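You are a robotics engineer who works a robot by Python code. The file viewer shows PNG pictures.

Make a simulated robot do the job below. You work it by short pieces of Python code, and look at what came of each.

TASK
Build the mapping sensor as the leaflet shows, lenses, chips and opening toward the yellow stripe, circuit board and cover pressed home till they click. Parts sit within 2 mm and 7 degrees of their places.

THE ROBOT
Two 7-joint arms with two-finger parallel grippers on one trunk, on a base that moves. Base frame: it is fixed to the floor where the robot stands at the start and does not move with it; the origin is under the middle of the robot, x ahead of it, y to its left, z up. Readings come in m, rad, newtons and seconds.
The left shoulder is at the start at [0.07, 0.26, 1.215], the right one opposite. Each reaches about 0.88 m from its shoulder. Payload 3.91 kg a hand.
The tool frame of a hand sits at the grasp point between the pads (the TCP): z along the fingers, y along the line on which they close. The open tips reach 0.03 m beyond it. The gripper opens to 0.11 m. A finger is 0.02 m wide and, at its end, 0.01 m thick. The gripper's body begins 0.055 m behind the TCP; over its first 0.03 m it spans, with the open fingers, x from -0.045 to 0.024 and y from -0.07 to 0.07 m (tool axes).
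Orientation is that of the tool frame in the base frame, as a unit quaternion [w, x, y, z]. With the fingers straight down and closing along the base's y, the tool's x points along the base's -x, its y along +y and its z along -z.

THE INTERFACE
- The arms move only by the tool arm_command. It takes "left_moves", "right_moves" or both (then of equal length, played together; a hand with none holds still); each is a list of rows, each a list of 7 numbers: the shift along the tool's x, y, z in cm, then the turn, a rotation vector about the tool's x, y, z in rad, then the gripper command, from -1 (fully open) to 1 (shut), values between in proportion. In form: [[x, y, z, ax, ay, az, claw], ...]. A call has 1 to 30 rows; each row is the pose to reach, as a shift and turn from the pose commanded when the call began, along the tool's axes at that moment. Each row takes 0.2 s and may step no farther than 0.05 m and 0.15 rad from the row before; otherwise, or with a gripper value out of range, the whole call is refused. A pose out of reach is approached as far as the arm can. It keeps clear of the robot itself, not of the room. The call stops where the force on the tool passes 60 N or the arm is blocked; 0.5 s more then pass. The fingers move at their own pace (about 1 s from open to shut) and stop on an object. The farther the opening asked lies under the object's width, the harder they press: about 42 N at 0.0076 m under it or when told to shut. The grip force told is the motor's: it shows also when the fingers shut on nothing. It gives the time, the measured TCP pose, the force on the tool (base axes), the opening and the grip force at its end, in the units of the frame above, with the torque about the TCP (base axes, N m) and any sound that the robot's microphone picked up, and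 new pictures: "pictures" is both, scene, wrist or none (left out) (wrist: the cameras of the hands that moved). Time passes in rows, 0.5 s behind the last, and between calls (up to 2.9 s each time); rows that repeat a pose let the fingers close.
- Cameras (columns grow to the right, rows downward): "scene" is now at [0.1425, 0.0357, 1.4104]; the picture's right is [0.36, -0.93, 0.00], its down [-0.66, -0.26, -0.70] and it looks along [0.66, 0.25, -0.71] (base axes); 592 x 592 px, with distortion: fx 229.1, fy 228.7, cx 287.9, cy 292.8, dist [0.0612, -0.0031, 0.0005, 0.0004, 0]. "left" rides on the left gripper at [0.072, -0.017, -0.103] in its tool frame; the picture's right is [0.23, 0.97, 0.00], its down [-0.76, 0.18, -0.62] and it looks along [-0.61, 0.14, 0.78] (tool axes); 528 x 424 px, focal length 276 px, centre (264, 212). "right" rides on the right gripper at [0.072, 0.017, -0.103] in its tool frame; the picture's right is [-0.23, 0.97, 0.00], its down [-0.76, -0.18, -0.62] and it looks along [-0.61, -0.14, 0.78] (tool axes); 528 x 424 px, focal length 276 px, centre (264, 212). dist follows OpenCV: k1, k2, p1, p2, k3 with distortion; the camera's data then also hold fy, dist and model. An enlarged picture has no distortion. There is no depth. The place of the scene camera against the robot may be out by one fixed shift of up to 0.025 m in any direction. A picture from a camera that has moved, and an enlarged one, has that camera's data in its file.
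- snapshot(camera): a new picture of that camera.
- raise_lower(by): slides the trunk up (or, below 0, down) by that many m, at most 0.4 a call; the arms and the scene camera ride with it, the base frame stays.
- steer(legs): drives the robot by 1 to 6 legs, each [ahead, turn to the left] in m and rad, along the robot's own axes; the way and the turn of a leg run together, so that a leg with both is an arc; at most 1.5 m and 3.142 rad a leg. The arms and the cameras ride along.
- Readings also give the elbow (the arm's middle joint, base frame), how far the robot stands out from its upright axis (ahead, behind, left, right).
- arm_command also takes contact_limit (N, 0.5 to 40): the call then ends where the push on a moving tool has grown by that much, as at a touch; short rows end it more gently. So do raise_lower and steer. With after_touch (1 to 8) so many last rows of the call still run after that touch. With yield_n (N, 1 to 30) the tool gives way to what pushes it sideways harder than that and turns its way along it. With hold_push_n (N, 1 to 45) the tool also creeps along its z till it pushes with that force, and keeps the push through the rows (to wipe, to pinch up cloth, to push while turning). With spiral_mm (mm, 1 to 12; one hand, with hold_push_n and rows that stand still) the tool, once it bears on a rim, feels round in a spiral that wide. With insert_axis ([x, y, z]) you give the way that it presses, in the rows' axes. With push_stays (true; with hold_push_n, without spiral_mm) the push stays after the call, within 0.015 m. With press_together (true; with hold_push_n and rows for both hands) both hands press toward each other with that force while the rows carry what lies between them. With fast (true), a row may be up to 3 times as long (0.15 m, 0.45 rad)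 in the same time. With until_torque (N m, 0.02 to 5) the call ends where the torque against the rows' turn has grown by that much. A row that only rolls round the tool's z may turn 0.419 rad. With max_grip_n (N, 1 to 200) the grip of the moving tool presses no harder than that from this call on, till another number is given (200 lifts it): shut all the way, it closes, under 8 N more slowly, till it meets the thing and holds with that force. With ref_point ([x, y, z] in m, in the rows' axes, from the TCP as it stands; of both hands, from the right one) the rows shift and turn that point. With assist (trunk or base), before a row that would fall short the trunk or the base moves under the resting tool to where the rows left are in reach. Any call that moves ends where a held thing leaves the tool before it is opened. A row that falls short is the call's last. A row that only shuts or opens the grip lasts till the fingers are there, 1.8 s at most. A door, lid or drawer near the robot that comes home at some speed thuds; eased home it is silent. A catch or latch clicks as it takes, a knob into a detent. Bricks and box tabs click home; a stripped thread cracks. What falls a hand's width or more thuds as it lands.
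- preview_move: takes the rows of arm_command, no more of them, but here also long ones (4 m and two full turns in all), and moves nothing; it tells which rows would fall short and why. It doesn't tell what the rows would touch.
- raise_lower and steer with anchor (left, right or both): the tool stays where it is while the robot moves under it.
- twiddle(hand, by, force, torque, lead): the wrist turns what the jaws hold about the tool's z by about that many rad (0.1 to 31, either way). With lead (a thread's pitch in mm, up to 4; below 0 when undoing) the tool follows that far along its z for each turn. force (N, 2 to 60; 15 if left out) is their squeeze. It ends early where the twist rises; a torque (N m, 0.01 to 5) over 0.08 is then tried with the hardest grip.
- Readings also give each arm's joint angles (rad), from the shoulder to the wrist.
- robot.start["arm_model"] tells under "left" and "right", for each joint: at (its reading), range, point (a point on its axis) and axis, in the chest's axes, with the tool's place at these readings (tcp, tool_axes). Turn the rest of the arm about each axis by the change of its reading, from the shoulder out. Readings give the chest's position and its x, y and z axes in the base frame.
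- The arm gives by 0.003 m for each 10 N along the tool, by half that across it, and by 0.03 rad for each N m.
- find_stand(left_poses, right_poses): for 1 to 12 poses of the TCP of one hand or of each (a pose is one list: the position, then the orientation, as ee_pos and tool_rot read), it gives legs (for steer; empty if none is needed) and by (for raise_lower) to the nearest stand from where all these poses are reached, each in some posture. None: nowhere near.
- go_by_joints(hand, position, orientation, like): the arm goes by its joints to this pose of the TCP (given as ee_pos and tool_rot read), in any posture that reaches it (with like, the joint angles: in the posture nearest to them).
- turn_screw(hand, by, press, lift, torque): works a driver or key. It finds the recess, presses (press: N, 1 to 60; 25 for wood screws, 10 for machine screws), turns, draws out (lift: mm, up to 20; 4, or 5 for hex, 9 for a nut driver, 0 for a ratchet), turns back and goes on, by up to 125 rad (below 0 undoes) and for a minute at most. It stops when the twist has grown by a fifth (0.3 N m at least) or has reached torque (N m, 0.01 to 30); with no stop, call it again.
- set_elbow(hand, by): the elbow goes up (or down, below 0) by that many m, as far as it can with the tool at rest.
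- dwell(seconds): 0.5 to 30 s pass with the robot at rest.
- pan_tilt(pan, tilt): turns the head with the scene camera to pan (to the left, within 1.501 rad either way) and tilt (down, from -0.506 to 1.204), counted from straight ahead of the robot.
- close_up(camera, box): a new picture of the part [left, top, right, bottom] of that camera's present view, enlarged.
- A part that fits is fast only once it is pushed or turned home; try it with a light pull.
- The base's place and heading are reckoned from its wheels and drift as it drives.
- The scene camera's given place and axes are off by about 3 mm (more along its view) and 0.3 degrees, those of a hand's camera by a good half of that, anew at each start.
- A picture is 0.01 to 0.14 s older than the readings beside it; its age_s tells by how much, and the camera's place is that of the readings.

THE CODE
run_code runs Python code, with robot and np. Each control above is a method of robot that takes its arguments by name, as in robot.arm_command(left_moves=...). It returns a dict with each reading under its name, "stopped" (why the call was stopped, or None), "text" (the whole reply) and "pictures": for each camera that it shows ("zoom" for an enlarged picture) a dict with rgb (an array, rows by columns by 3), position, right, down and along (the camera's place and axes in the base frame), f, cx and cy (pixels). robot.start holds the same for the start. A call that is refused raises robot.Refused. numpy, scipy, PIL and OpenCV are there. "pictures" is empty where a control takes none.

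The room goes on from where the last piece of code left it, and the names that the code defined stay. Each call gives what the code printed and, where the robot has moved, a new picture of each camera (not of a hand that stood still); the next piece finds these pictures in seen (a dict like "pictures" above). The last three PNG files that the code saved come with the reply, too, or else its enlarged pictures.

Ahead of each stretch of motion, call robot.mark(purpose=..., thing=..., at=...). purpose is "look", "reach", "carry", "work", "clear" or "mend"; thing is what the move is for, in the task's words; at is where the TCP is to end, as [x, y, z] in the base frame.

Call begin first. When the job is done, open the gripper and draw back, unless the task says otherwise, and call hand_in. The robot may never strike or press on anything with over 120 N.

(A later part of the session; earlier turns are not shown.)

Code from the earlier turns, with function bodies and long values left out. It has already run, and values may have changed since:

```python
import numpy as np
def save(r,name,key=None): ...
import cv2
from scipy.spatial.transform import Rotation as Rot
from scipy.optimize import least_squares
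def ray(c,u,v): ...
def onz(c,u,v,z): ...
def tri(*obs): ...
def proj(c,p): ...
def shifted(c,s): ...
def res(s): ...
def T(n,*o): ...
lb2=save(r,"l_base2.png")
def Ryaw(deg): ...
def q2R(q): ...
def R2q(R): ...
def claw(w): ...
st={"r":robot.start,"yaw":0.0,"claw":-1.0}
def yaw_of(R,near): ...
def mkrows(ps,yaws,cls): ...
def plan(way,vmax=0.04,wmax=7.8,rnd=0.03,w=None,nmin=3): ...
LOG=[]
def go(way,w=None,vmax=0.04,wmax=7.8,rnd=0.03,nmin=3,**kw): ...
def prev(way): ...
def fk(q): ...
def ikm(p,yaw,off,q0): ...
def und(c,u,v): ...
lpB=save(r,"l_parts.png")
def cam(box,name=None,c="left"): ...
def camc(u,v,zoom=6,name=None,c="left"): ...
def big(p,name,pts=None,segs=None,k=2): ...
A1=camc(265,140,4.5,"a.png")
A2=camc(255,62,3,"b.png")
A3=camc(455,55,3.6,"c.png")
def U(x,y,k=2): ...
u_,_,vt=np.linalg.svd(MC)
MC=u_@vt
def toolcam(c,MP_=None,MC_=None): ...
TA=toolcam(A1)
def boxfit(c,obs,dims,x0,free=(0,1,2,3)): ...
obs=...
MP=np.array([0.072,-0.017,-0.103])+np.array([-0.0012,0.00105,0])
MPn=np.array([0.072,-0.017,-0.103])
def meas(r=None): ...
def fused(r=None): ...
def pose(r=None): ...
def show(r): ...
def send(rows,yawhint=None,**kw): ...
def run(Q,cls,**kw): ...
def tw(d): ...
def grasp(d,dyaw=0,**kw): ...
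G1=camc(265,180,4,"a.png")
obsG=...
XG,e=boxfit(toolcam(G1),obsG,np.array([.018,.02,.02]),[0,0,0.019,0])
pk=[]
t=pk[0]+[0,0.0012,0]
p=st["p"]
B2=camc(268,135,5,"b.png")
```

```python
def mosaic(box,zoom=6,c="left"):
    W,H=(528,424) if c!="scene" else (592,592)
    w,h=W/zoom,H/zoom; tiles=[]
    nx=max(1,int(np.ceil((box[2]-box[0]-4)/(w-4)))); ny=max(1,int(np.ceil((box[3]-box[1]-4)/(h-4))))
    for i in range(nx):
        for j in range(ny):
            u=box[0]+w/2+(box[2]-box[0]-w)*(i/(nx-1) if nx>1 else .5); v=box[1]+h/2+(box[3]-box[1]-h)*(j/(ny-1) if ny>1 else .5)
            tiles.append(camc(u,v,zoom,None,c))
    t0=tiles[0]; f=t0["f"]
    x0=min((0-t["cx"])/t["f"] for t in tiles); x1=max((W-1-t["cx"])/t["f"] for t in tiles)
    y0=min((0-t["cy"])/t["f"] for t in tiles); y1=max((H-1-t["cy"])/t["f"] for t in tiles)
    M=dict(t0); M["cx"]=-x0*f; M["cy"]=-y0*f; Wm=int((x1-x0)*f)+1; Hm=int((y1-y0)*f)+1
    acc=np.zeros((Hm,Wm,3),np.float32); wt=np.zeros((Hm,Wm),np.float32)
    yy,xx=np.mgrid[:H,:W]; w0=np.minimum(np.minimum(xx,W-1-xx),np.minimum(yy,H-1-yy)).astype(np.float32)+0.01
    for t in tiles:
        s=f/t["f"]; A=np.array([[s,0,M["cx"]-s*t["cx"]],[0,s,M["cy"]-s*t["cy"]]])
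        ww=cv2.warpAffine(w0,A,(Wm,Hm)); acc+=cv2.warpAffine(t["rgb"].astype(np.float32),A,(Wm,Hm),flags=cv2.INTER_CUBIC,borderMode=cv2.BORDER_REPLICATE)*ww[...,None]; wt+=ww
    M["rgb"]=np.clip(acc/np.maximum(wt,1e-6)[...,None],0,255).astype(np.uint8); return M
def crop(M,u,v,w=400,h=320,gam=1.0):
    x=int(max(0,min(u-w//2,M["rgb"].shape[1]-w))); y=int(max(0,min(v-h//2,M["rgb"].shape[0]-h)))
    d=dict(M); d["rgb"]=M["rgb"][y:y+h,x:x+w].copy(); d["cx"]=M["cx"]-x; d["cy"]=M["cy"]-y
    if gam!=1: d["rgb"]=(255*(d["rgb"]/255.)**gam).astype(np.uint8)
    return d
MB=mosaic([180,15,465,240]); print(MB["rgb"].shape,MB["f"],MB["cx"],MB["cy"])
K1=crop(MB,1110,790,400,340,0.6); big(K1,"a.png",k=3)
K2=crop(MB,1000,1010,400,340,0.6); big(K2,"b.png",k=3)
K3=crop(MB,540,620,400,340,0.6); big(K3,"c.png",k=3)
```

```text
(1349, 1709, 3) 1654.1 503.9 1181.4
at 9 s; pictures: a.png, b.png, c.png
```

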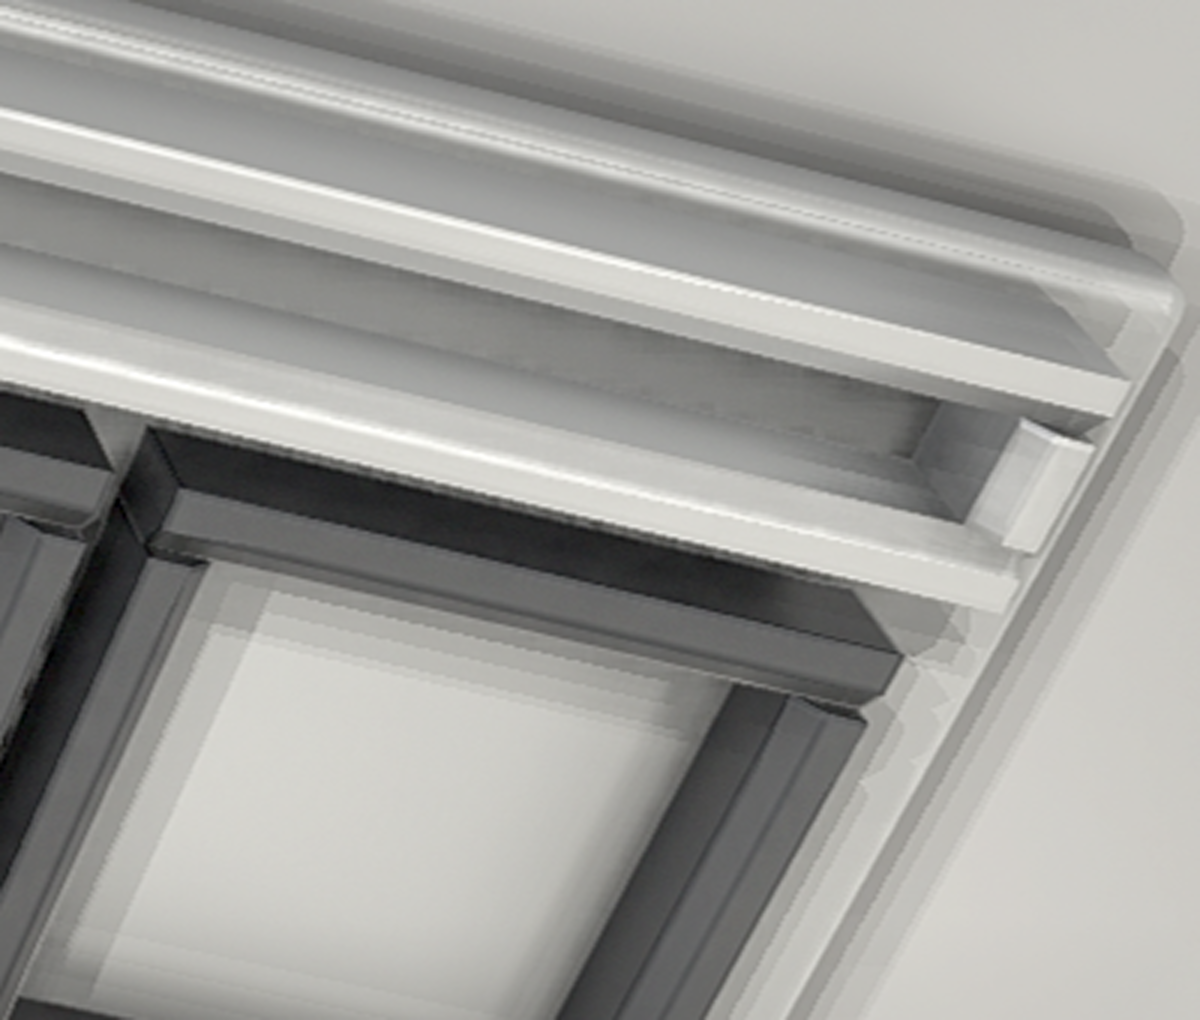

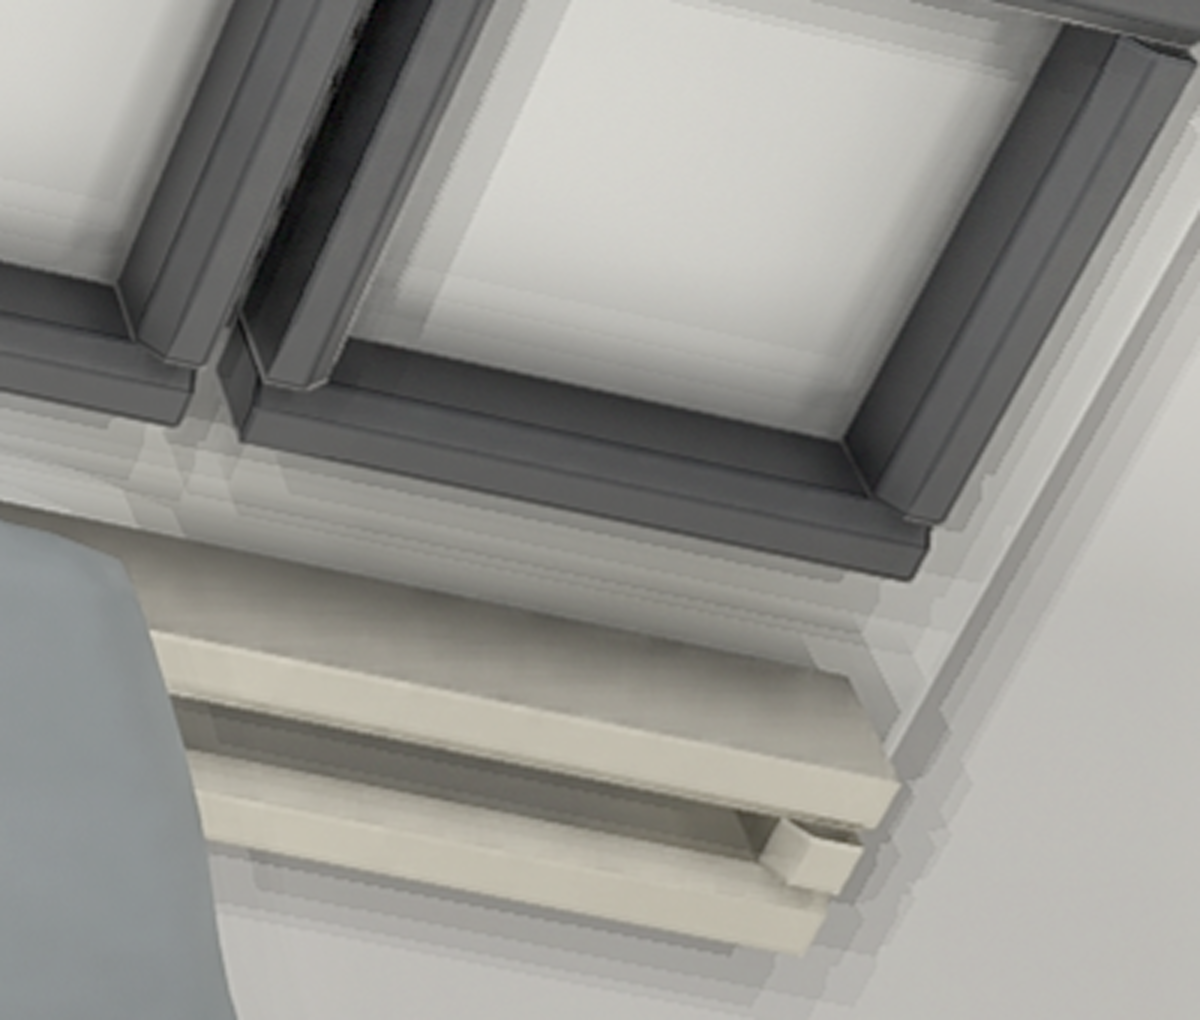

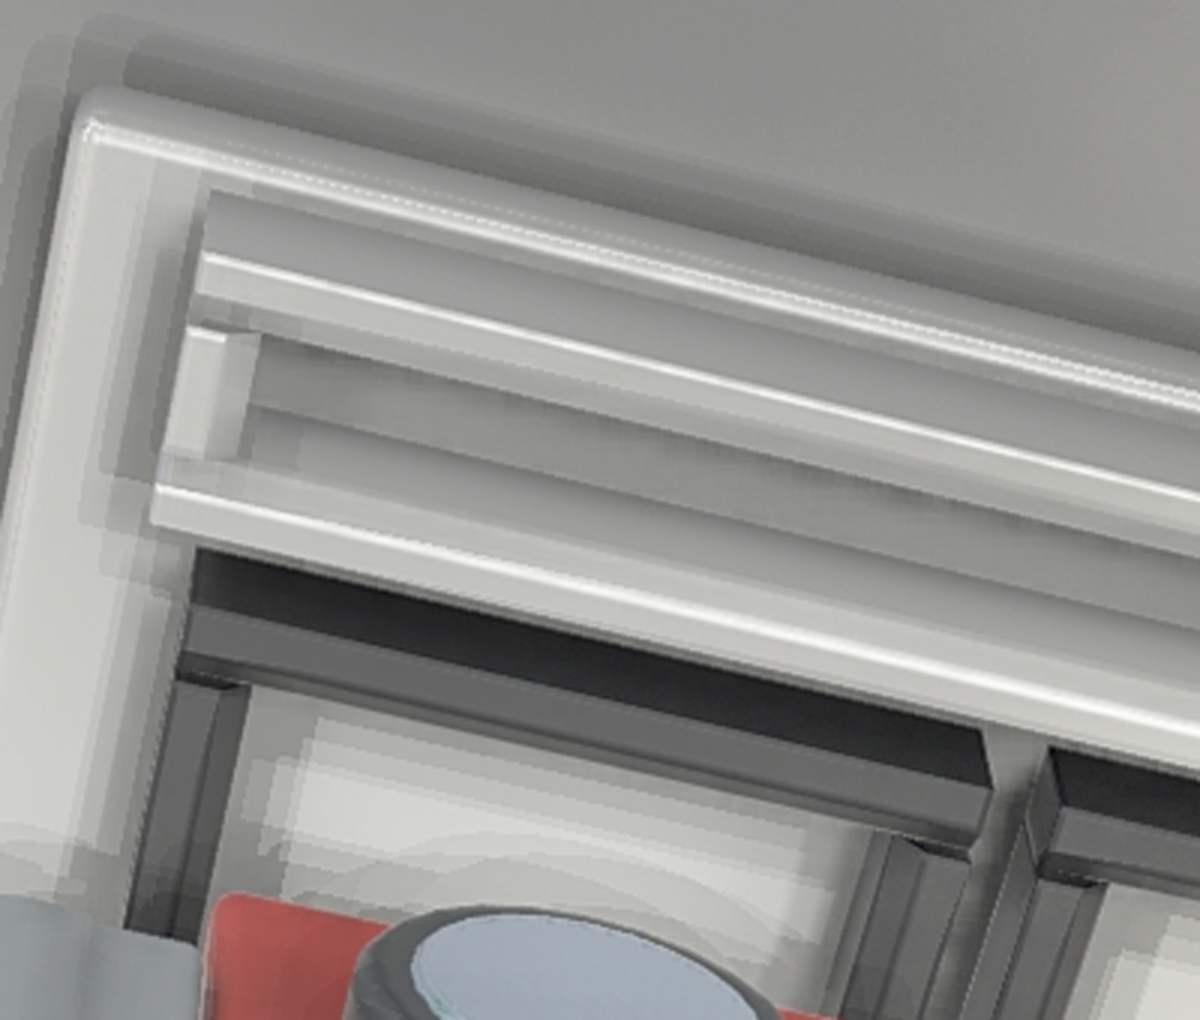

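```python
names=["P","Wa","Wb","Hp","As","Ts","Ls","Hs","Ak","Tk","Lk","Hk","Ia","Ib"]
g0=np.array([27.5,11.5,13,4,20,4,43,7,-20,3.5,43,8,9.5,10.5])/1000
def pt(g,key):
    G=dict(zip(names,g)); kind,c=key.split(":"); sa=1 if c[0]=="F" else -1; sb=1 if c[1]=="L" else -1; top=c[2]=="t"
    if kind[0]=="p": k={"R":-1,"M":0,"L":1}[kind[1]]; return np.array([sa*G["Wa"],k*G["P"]+sb*G["Wb"],G["Hp"]*top])
    if kind[0]=="i": k={"R":-1,"M":0,"L":1}[kind[1]]; return np.array([sa*G["Ia"],k*G["P"]+sb*G["Ib"],0])
    if kind=="slot": return np.array([G["As"]+sa*G["Ts"],sb*G["Ls"],G["Hs"]*top])
    if kind=="sock": return np.array([G["Ak"]+sa*G["Tk"],sb*G["Lk"],G["Hk"]*top])
def N(c,x,y,k): 
    u,v=U(x,y,k); return np.array([(u-c["cx"])/c["f"],(v-c["cy"])/c["f"]]),c["f"]
def O(c,k,d): return [(key,)+N(c,*xy,k) for key,xy in d.items()]
VB=O(K1,3,{"slot:FLt":(1131,381),"slot:BLt":(1003,613),"slot:FLb":(1041,283),"pL:FRt":(180,486),"pL:FRb":(150,427),"pL:FLt":(903,655),"pL:FLb":(853,587),"pM:FLt":(113,469),"pM:FLb":(84,408)})
VB+=O(K2,3,{"pL:BRt":(243,441),"pL:BLt":(912,580),"pL:BRb":(217,367),"iL:BLb":(843,440),"pM:BLt":(177,426),"iM:BLb":(115,283),"sock:FLt":(900,783),"sock:FLb":(848,676),"sock:BLt":(800,955)})
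VB+=O(K3,3,{"slot:FRt":(203,252),"slot:FRb":(212,190),"slot:BRt":(149,523),"pR:FRt":(189,603),"pR:FRb":(197,547),"pR:FLt":(994,788),"pR:FLb":(981,730),"pM:FRt":(1059,803),"pM:FRb":(1052,746)})
VA=O(A3,2,{"sock:FRt":(702,220),"sock:BRt":(662,365),"sock:FRb":(642,209),"sock:BRb":(602,347),"pR:BRt":(772,77),"pR:BRb":(720,73)})
V0=O(lb2,1,{"sock:FRt":(66,289),"sock:BRt":(68,326),"sock:FLt":(429,302),"sock:BLt":(428,338),"slot:FRt":(38,93),"slot:BRt":(43,134),"slot:FLt":(419,107),"slot:BLt":(418,146),"pR:BRt":(73,258),"pL:BLt":(417,268)})
pB,RB=fused()
def camtool(c):
    R=np.array([c["right"],c["down"],c["along"]]).T@MC; return np.array(c["position"])-R@MPn,R
def avg(a,b): return (a[0]+b[0])/2,Rot.from_matrix([a[1],b[1]]).mean().as_matrix()
views=[(V0,avg(camtool(lb2),meas(robot.start)),1.5),(VA,avg(camtool(A3),meas(LOG[0])),1),(VB,(pB,RB),1)]
def base2w(b,q): return b[:3]+Ryaw(np.degrees(b[3]))@(q*[1,1,-1])
def nproj(pw,p,R,mp,mc):
    q=mc@(R.T@(pw-p)-mp); return q[:2]/q[2]
def BA(views,g,b,extra=None):
    def f(x):
        g_=x[:14];b_=x[14:18];mp=MP+x[18:21];mc=MC@Rot.from_rotvec(x[21:24]).as_matrix()
        out=list(x[18:21]/[0.0007,0.0004,0.0015])+list(x[21:24]/0.003)+list((g_-g0)/0.005)
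        for i,(V,(p,R),sg) in enumerate(views):
            d=x[24+6*i:30+6*i]; out+=list(d[:3]/(0.0006*sg))+list(d[3:]/(0.0015*sg))
            R_=Rot.from_rotvec(d[3:]).as_matrix()@R
            for key,n,f_ in V: out+=list((nproj(base2w(b_,pt(g_,key)),p+d[:3],R_,mp,mc)-n)*f_/0.8)
        if extra: out+=extra(x,mp,mc)
        return np.array(out)
    x0=np.r_[g,b,np.zeros(6+6*len(views))]
    s=least_squares(f,x0,x_scale=0.001,loss="soft_l1"); return s
s=BA(views,g0,np.array([0.564,0.27,0.907,np.radians(11.3)])); x=s.x
print(dict(zip(names,np.round(x[:14]*1000,2)))); print("base",x[14:17],np.degrees(x[17])); print("mount",x[18:21]*1000,np.degrees(x[21:24])); print(np.round(x[24:].reshape(-1,6)*1000,2)); print(np.round(s.fun[20:],1))
```

```text
{'P': np.float64(28.03), 'Wa': np.float64(11.86), 'Wb': np.float64(12.84), 'Hp': np.float64(4.9), 'As': np.float64(18.54), 'Ts': np.float64(4.07), 'Ls': np.float64(42.55), 'Hs': np.float64(6.18), 'Ak': np.float64(-23.08), 'Tk': np.float64(4.08), 'Lk': np.float64(43.33), 'Hk': np.float64(6.85), 'Ia': np.float64(9.43), 'Ib': np.float64(10.47)}
base [0.5634 0.2704 0.9087] 11.282126755364928
mount [-0.0674  0.0318  0.0047] [ 0.0224 -0.1536 -0.0008]
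[[ 0.17 -0.15 -0.09  0.15 -0.   -0.38]
 [ 0.18 -0.1   0.09  0.05 -0.09 -0.11]
 [-0.26  0.17 -0.05 -0.2   0.64  0.25]]
[ 0.2 -0.2 -0.1  0.1 -0.  -0.2 -0.5  1.5  4.5 -0.2 -1.5  0.5  1.5 -0.4 -1.2 -0.   1.  -0.5 -2.5 -0.4  0.7  1.1 -0.1 -1.8  0.   0.3  0.3 -0.2  0.2
  0.  -0.1 -0.1  2.3 -0.1 -0.7 -0.2  0.3  0.1 -0.2  1.1 -1.7 -0.4  0.4 -0.1 -0.4  0.3 -0.1 -0.1  0.4  0.2  0.2  0.1 -0.2 -0.6  8.   8.3  0.6  0.3
 -0.9 -1.6  0.1 -0.6  0.5  0.3  0.2  0.8 -1.  -0.1 -1.  -0.6 -0.6  0.1 -0.6  0.4 -0.4 -0.4  0.3  0.2  0.4  0.3  0.1 -0.5 -0.   0.2  1.1 -0.3  0.3
  0.4  0.  -0.4  0.5  0.3  0.4  0.1 -0.2 -0.3 -1.   0.3 -0.9 -0.6  1.7  0.9 -1.4 -0.5]
at 9 s; pictures: none, as the robot has not moved
```

```python
g=x[:14].copy(); bw=x[14:18].copy(); MP=MP+x[18:21]; MC=MC@Rot.from_rotvec(x[21:24]).as_matrix(); MC0=MC@Rot.from_rotvec(-x[21:24]).as_matrix()
def fused(r=None):
    p,R=meas(r); c=robot.snapshot(camera="left")["pictures"]["left"]
    Rc=np.array([c["right"],c["down"],c["along"]]).T@MC0
    Rm=Rot.from_matrix([R,Rc]).mean().as_matrix()
    return (p+np.array(c["position"])-Rm@MPn)/2,Rm
def pnp(V,p=None,R=None,sig=0.002):
    """tool pose (world, base held at bw) from base features"""
    if p is None: p,R=fused()
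    def f(d):
        R_=Rot.from_rotvec(d[3:]).as_matrix()@R; out=list(d[:3]/0.003)+list(d[3:]/[sig,sig,0.01])
        for key,n,f_ in V: out+=list((nproj(base2w(bw,pt(g,key)),p+d[:3],R_,MP,MC)-n)*f_/0.8)
        return np.array(out)
    s=least_squares(f,np.zeros(6),x_scale=0.001,loss="soft_l1"); print("pnp d",np.round(s.x*1000,2),"res",np.round(s.fun[6:]*0.8,1))
    return p+s.x[:3],Rot.from_rotvec(s.x[3:]).as_matrix()@R
pv,Rv=pnp(VB)
pocket=lambda k: base2w(bw,np.array([0,k*g[0],0]))
def rel(pw): return Rv.T@(pw-pv)
print("pocket R floor in tool",rel(pocket(-1)),"yaw",yaw_of(Rv,11)-np.degrees(bw[3]),Rv[:,2])
obsG=[((.5,-.5,0),U(323,653)),((.5,.5,0),U(716,731)),((.5,-.5,1),U(335,469)),((.5,.5,1),U(694,542))]
o2=[(s_,tuple(np.array([B2["cx"],B2["cy"]])+B2["f"]*N(G1,*xy,2)[0])) for s_,xy in [((-.5,.5,0),(631,537))]]
for d in ([.018,.02,.02],[.0177,.0197,.0197]):
    XG,e=boxfit(toolcam(B2),obsG+o2,np.array(d),[0,0,0.019,0]); print(XG,np.degrees(XG[3]),np.round(e,1))
for y in (0,):
    XG,e=boxfit(toolcam(B2),obsG+o2,np.array([.0177,.0197,.0197]),[0,0,0.019,0],free=(0,2)); print(XG,np.round(e,1))
```

```text
pnp d [-0.25  0.17 -0.05 -0.24  0.85  0.27] res [ 0.2  0.  -0.2 -0.5  6.4  6.7  0.4  0.2 -0.7 -1.3  0.1 -0.5  0.3  0.3  0.1  0.7 -0.8 -0.1 -0.8 -0.5 -0.5  0.1 -0.5  0.3 -0.3 -0.3  0.2  0.1  0.3
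  0.3  0.1 -0.3 -0.   0.2  0.9 -0.2  0.3  0.3  0.  -0.3  0.4  0.2  0.3  0.1 -0.1 -0.3 -0.8  0.2 -0.7 -0.5  1.4  0.7 -1.1 -0.4]
pocket R floor in tool [0.002  0.0007 0.0516] yaw 0.3354788074435504 [-0.0036  0.0028 -1.    ]
[-0.0005  0.0004  0.0183 -0.0113] -0.6462518219555373 [-1.9 -3.5  0.8 -3.   0.8  2.7 -0.2  3.1  0.6  1.4]
[ 0.0006  0.0001  0.0164 -0.0109] -0.6273297575138346 [-1.9 -3.5  0.8 -2.9  0.8  2.6 -0.2  3.2  0.7  1.3]
[0.0009 0.     0.0161 0.    ] [-1.9 -4.7  1.  -2.   0.8  1.3 -0.1  3.8 -1.1  2.2]
at 9 s; pictures: none, as the robot has not moved
```

```python
def lower(dx,dy,zs,dyaw=0,**kw):
    rows=[[dx*100*min(1,(i+1)/1.5),dy*100*min(1,(i+1)/1.5),z/10,0,0,-np.radians(dyaw)*min(1,(i+1)/1.5),st["claw"]] for i,z in enumerate(zs)]
    return send(rows,**kw)
robot.mark(purpose="carry",thing="red laser",at=[float(v) for v in tw([0.0023,0.0005,0.0137])])
r=lower(0.0023,0.0005,[1.5,4,6.5,8.3,10,11.5,12.8,13.8],dyaw=-0.3,contact_limit=6)
C1=camc(290,150,3.5,"a.png")
sS2=camc(258,308,6,"c.png","scene")
```

```text
t 11.3 stop: stopped in row 8 (left hand): the force on the tool changed by as much as was asked; the commanded pose now lies on the row's line, as far along as the tool got pos [0.5684 0.2424 0.951 ] cmd [0.5684 0.2424 0.951 ] yaw 11.05 (cmd 11.30) tilt [0.12 0.17] 
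   F [0.4, -0.6, 0.1] T [0.02, 0.03, -0.02] w 0.0191 gf 20.1 q [1.843, 0.515, -2.044, 1.735, -1.206, 0.183, 2.962]
    ["stopped in row 8 (left hand): the force on the tool changed by as much as was asked; the commanded pose now lies on the row's line, as far along as the tool got"]
at 11 s; pictures: scene, left, a.png, c.png
```

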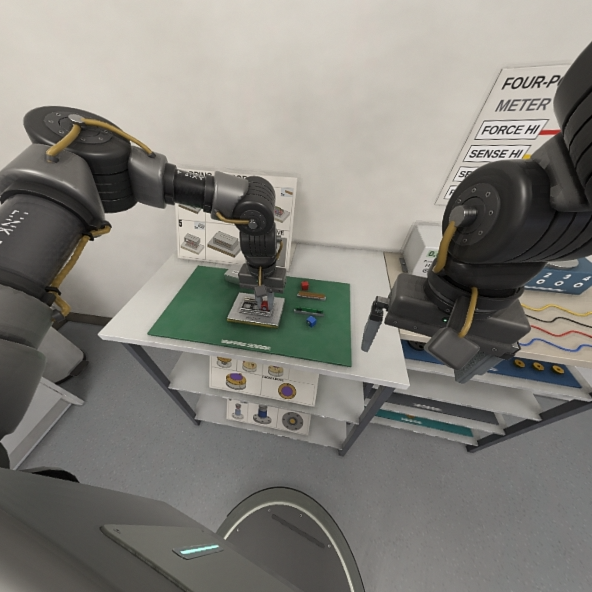

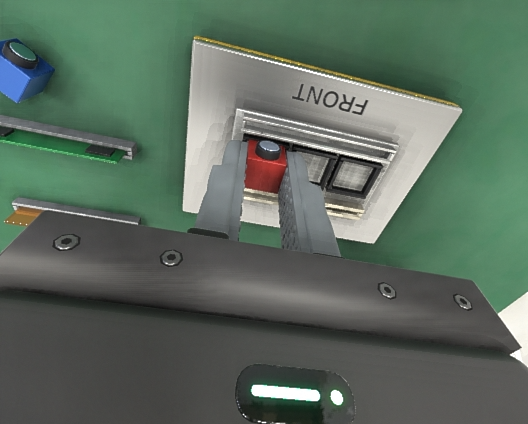

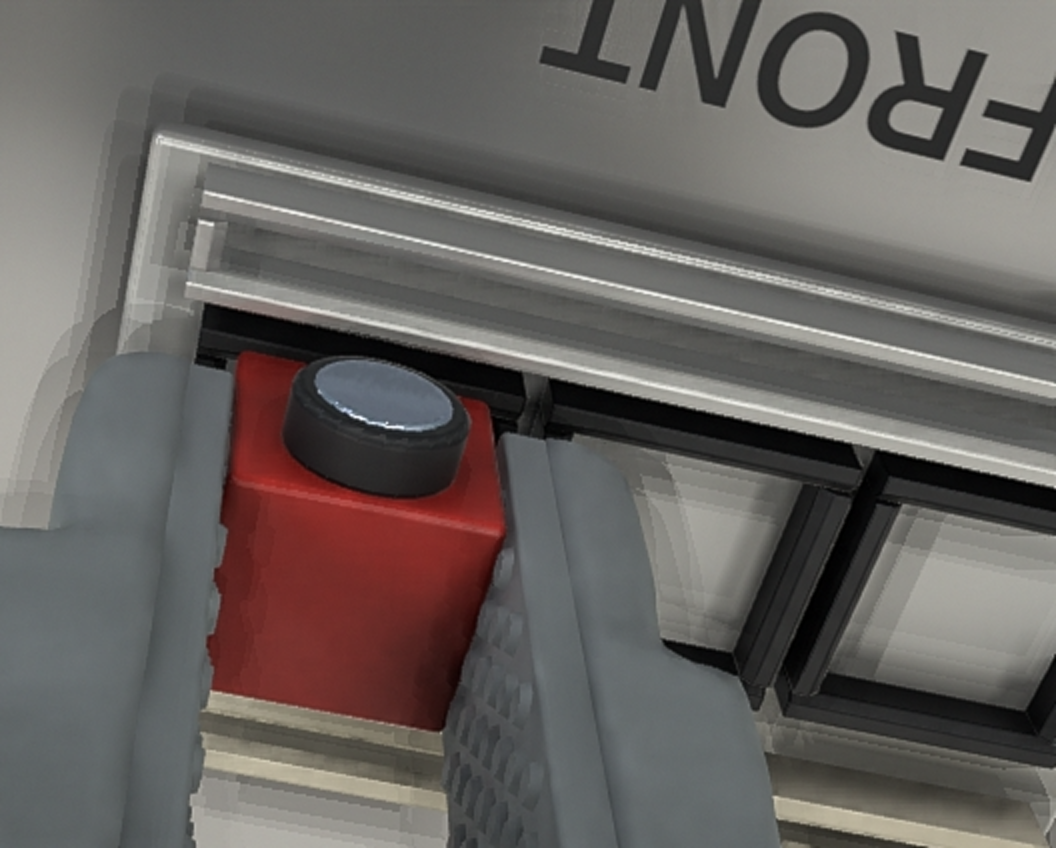

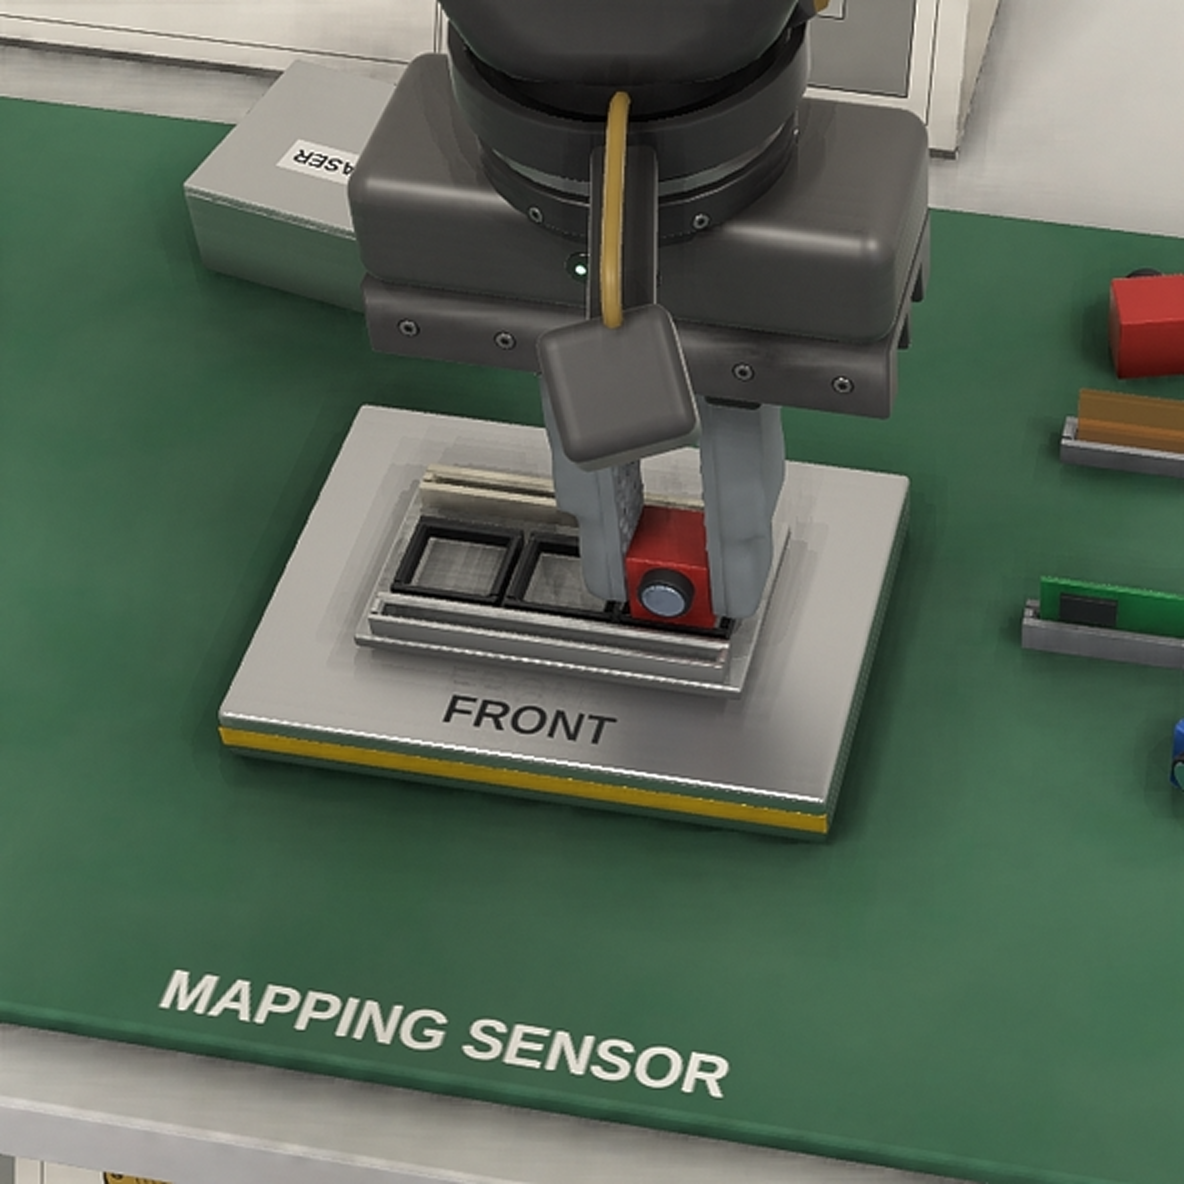

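```python
MCc=mosaic([225,95,405,225])
def overlay(c,pv,Rv):
    tc=toolcam(c); segs=[]
    for kind in ("pR","pM","pL","slot","sock"):
        ks=["FLt","FRt","BRt","BLt"]; P=[proj(tc,Rv.T@(base2w(bw,pt(g,kind+":"+k))-pv)) for k in ks]
        segs+=[(P[i],P[(i+1)%4]) for i in range(4)]
    return segs
K3=crop(MCc,270,260,400,340,0.55); big(K3,"a.png",k=3)
K1=crop(MCc,850,450,400,340,0.55); big(K1,"b.png",k=3)
```

```text
at 11 s; pictures: a.png, b.png
```

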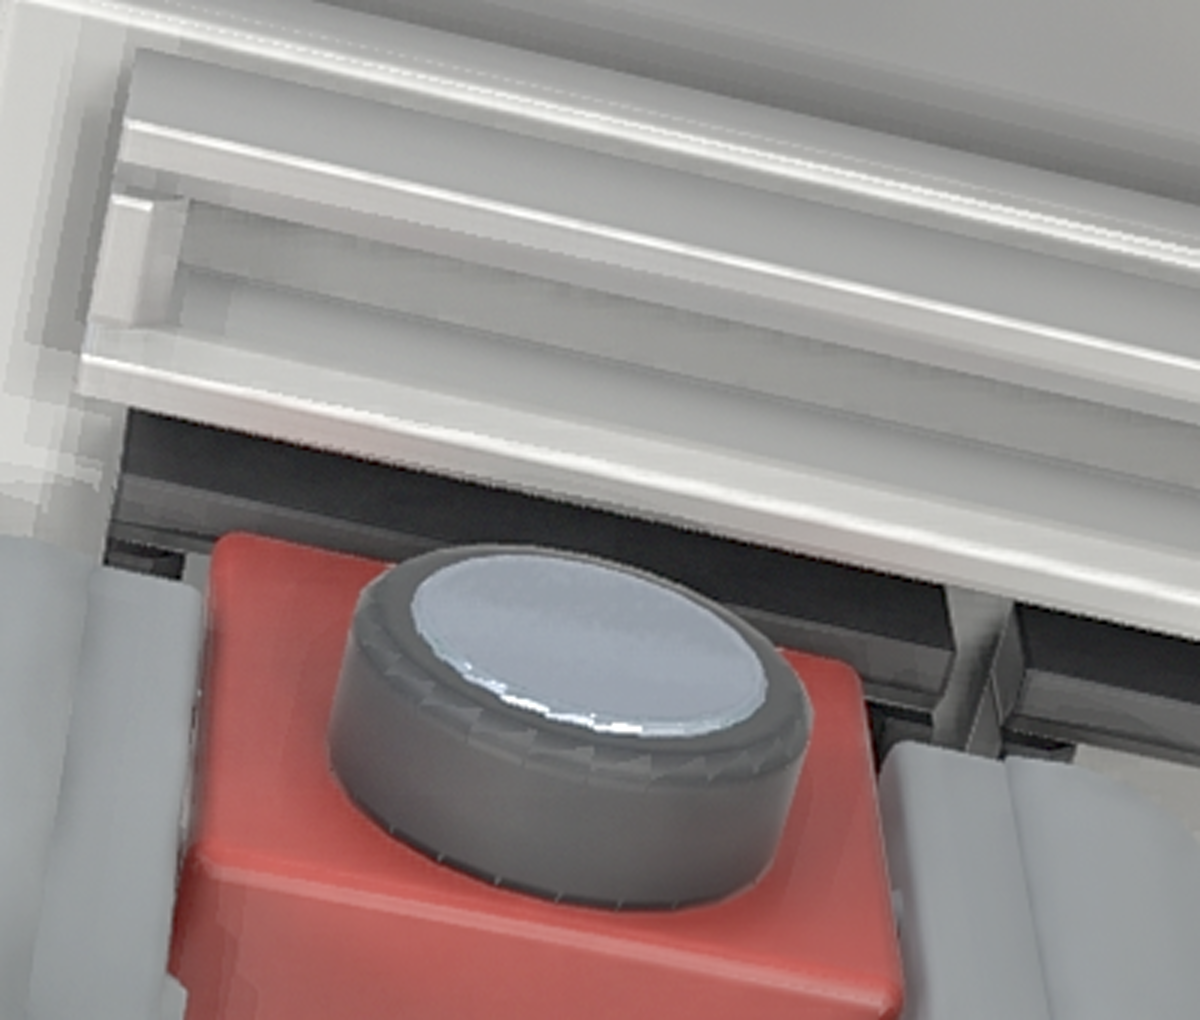

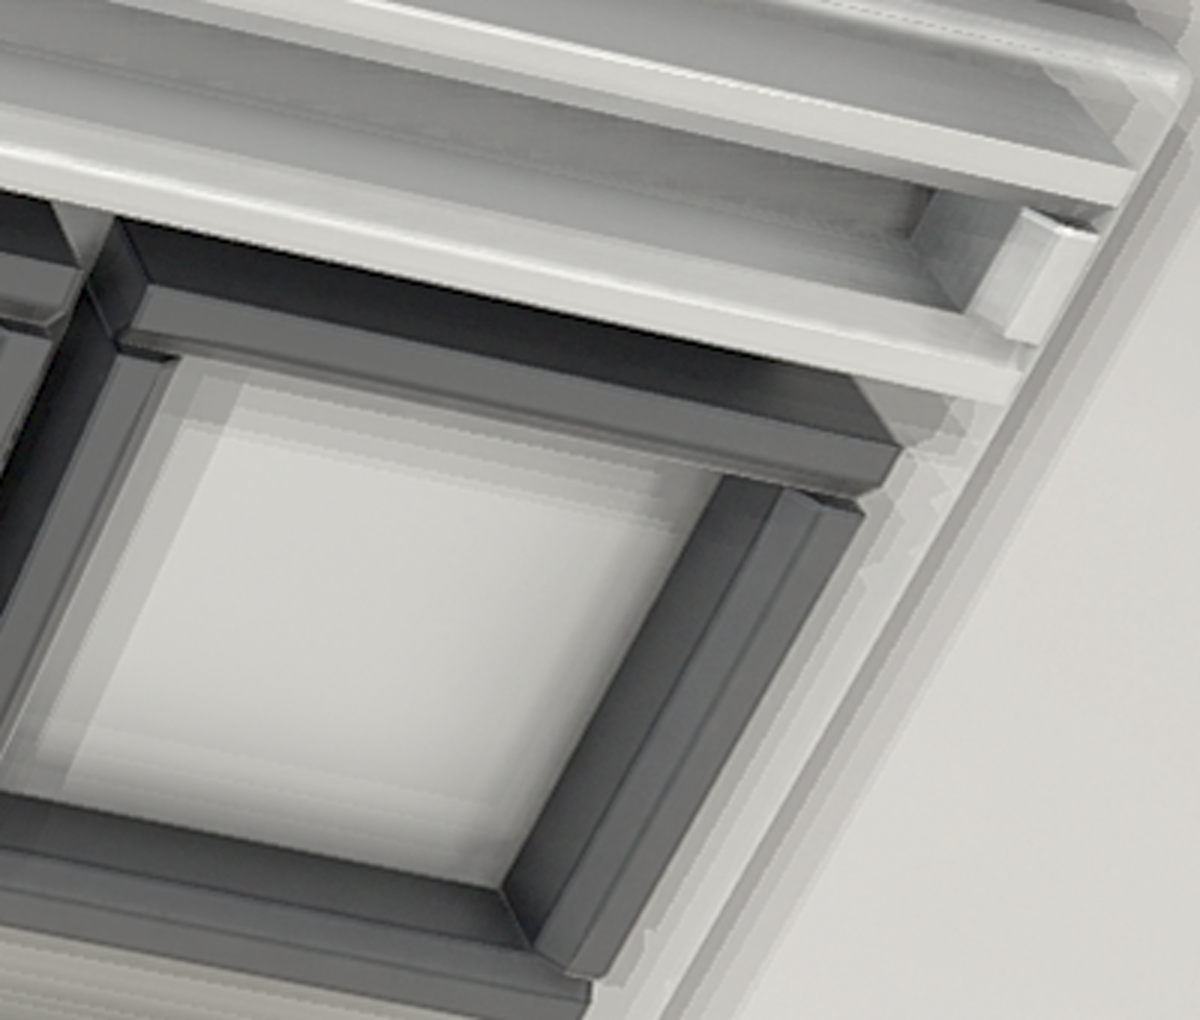

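```python
VC=O(K3,3,{"slot:FRt":(125,119),"slot:FRb":(135,48),"slot:BRt":(78,393),"pR:FRt":(118,474),"pR:FLt":(956,652),"pM:FRt":(1026,668)})
VC+=O(K1,3,{"slot:FLt":(1136,171),"slot:BLt":(1006,404),"pL:FRt":(151,284),"pL:FLt":(903,448),"pM:FLt":(81,267),"iL:BLb":(498,888)})
pv0,Rv0=pv,Rv
pv,Rv=pnp(VC); print(pv,Rv0.T@(pv-pv0))
print("pocket R floor in tool",rel(pocket(-1)),"yaw",yaw_of(Rv,11)-np.degrees(bw[3]),Rv[:,2])
tc=toolcam(K3)
for z in (0.037,0.038,0.039,0.040):
    a=onz(tc,*U(217,529,3),z); b=onz(tc,*U(858,663,3),z); print(z,a,b,np.linalg.norm(a-b))
for z in (0.017,0.018,0.019,0.020):
    a=onz(tc,*U(190,858,3),z); b=onz(tc,*U(905,1005,3),z); print(z,a,b,np.linalg.norm(a-b))
```

```text
pnp d [-0.86  0.33 -0.29  0.43  0.46  1.17] res [ 0.2  0.5  0.6 -0.5 -1.   0.4  0.2 -0.6 -0.9  0.   0.6  0.   0.7  0.1 -0.3  0.1 -0.2 -0.1 -0.3 -0.8 -0.5  0.5  0.6  0. ]
[0.5676 0.2427 0.9507] [0.0035 0.0009 0.0096]
pocket R floor in tool [-0.0015 -0.0002  0.042 ] yaw -0.16638946117851283 [-0.0035  0.0025 -1.    ]
0.037 [ 0.0093 -0.0099  0.037 ] [0.0095 0.0098 0.037 ] 0.01975165736541511
0.038 [ 0.0089 -0.0099  0.038 ] [0.0091 0.01   0.038 ] 0.019892745358062264
0.039 [ 0.0085 -0.0098  0.039 ] [0.0087 0.0102 0.039 ] 0.020033833350709417
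0.04 [ 0.008  -0.0098  0.04  ] [0.0082 0.0104 0.04  ] 0.02017492134335657
0.017 [ 0.0089 -0.0097  0.017 ] [0.0089 0.0101 0.017 ] 0.019802218539313073
0.018 [ 0.0083 -0.0096  0.018 ] [0.0084 0.0103 0.018 ] 0.019967243475914945
0.019 [ 0.0078 -0.0096  0.019 ] [0.0079 0.0106 0.019 ] 0.020132268412516818
0.02 [ 0.0073 -0.0095  0.02  ] [0.0074 0.0108 0.02  ] 0.020297293349118697
at 11 s; pictures: none, as the robot has not moved
```

```python
robot.mark(purpose="carry",thing="red laser",at=[float(v) for v in tw([-0.0014,-0.0003,0.004])])
r=lower(-0.0014,-0.0003,[-0.3,0,1.2,2.4,3.4,4.4,5.2],contact_limit=6)
C1=camc(290,150,3.5,"a.png")
```

```text
t 12.9 stop: None pos [0.5692 0.2425 0.946 ] cmd [0.5699 0.2424 0.9458] yaw 11.10 (cmd 11.30) tilt [0.14 0.11] 
   F [1.0, 1.4, 0.2] T [0.0, -0.05, 0.05] w 0.0191 gf 20.1 q [1.834, 0.513, -2.046, 1.728, -1.201, 0.173, 2.957]
at 13 s; pictures: scene, left, a.png
```

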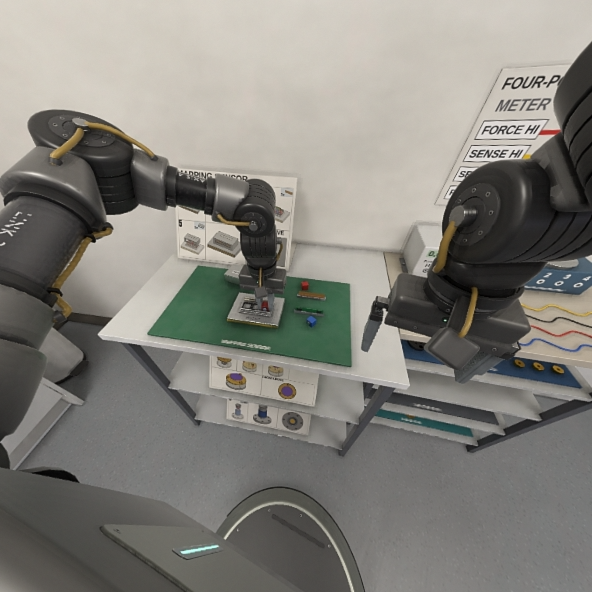

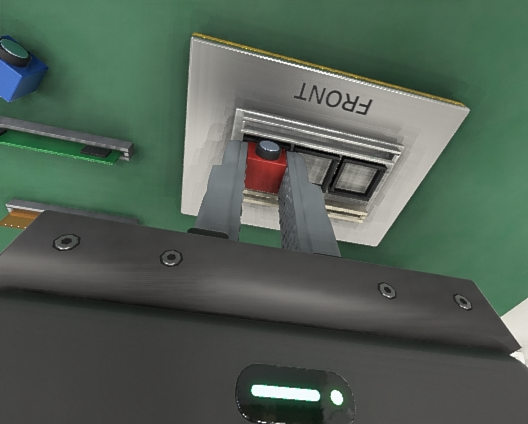

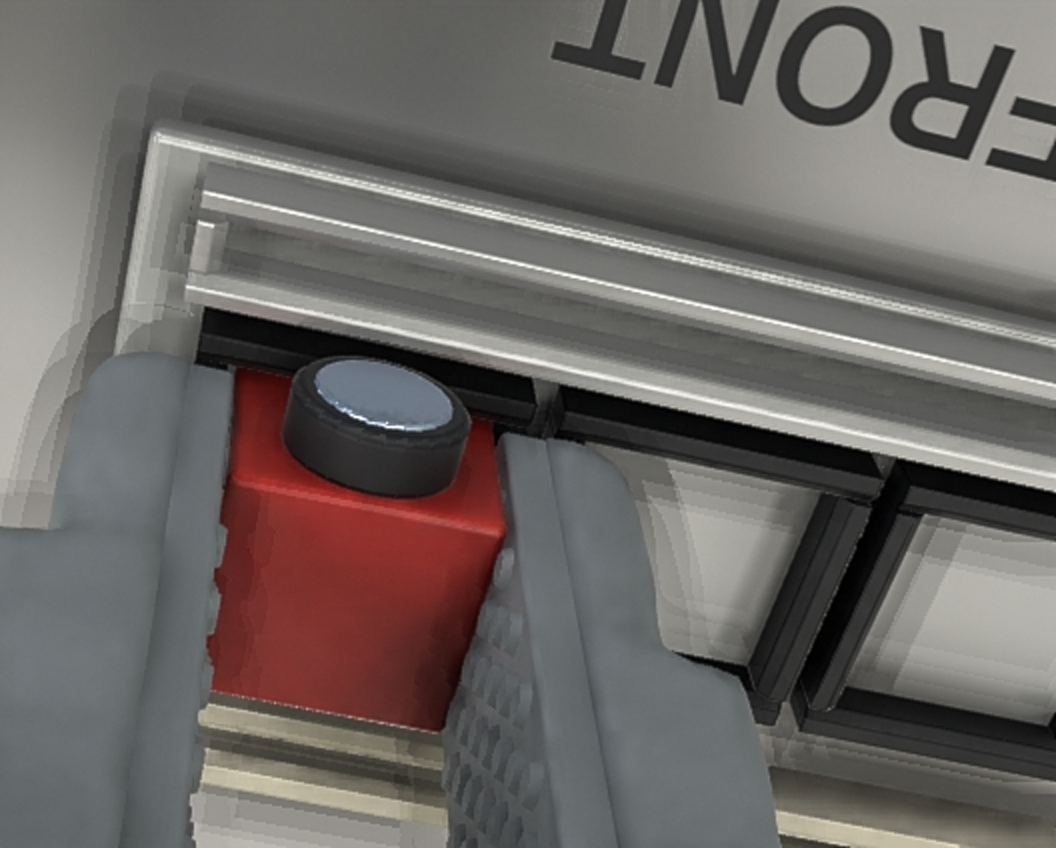

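```python
def release_and_go(way,w_open,w_end=None,down=0.0,mark=None,**kw):
    p=st["p"]; y=st["yaw"]
    Q0=np.array([[p[0],p[1],p[2]-down,y]]*2); c0=[st["claw"],claw(w_open)]
    if down==0: Q0=Q0[1:]; c0=c0[1:]
    run(Q0,c0)
    if mark: robot.mark(**mark)
    return go(way,w=w_end,**kw)
robot.mark(purpose="clear",thing="red laser",at=[float(v) for v in st["p"]])
p=st["p"]
way=[(p[0],p[1],0.992,st["yaw"]),(0.713,0.173,0.992,25),(0.713,0.173,0.965,25)]
Q,cls=plan(way); print(robot.preview_move(left_moves=mkrows(Q[:,:3],Q[:,3],cls))["text"])
r=release_and_go(way,0.033,down=0.0006,mark=dict(purpose="reach",thing="second red laser",at=[0.713,0.173,0.925]),rnd=0.025)
A4=camc(265,140,4.5,"a.png")
sS2=camc(258,308,6,"c.png","scene")
```

```text
every row is in reach
t 13.6 stop: None pos [0.5689 0.2431 0.9454] cmd [0.5699 0.2424 0.9452] yaw 11.05 (cmd 11.30) tilt [0.15 0.14] 
   F [0.5, 0.4, 1.1] T [0.05, 0.02, 0.02] w 0.0333 gf 0.7 q [1.833, 0.513, -2.046, 1.73, -1.201, 0.171, 2.958]
t 15.7 stop: None pos [0.7116 0.1728 0.9646] cmd [0.713 0.173 0.965] yaw 24.55 (cmd 25.00) tilt [-0.06  0.3 ] 
   F [1.3, 1.1, 0.5] T [-0.02, -0.01, 0.0] w 0.0331 gf 0.2 q [1.744, 0.012, -2.213, 0.712, -1.264, 0.593, 2.735]
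at 16 s; pictures: scene, left, a.png, c.png
```

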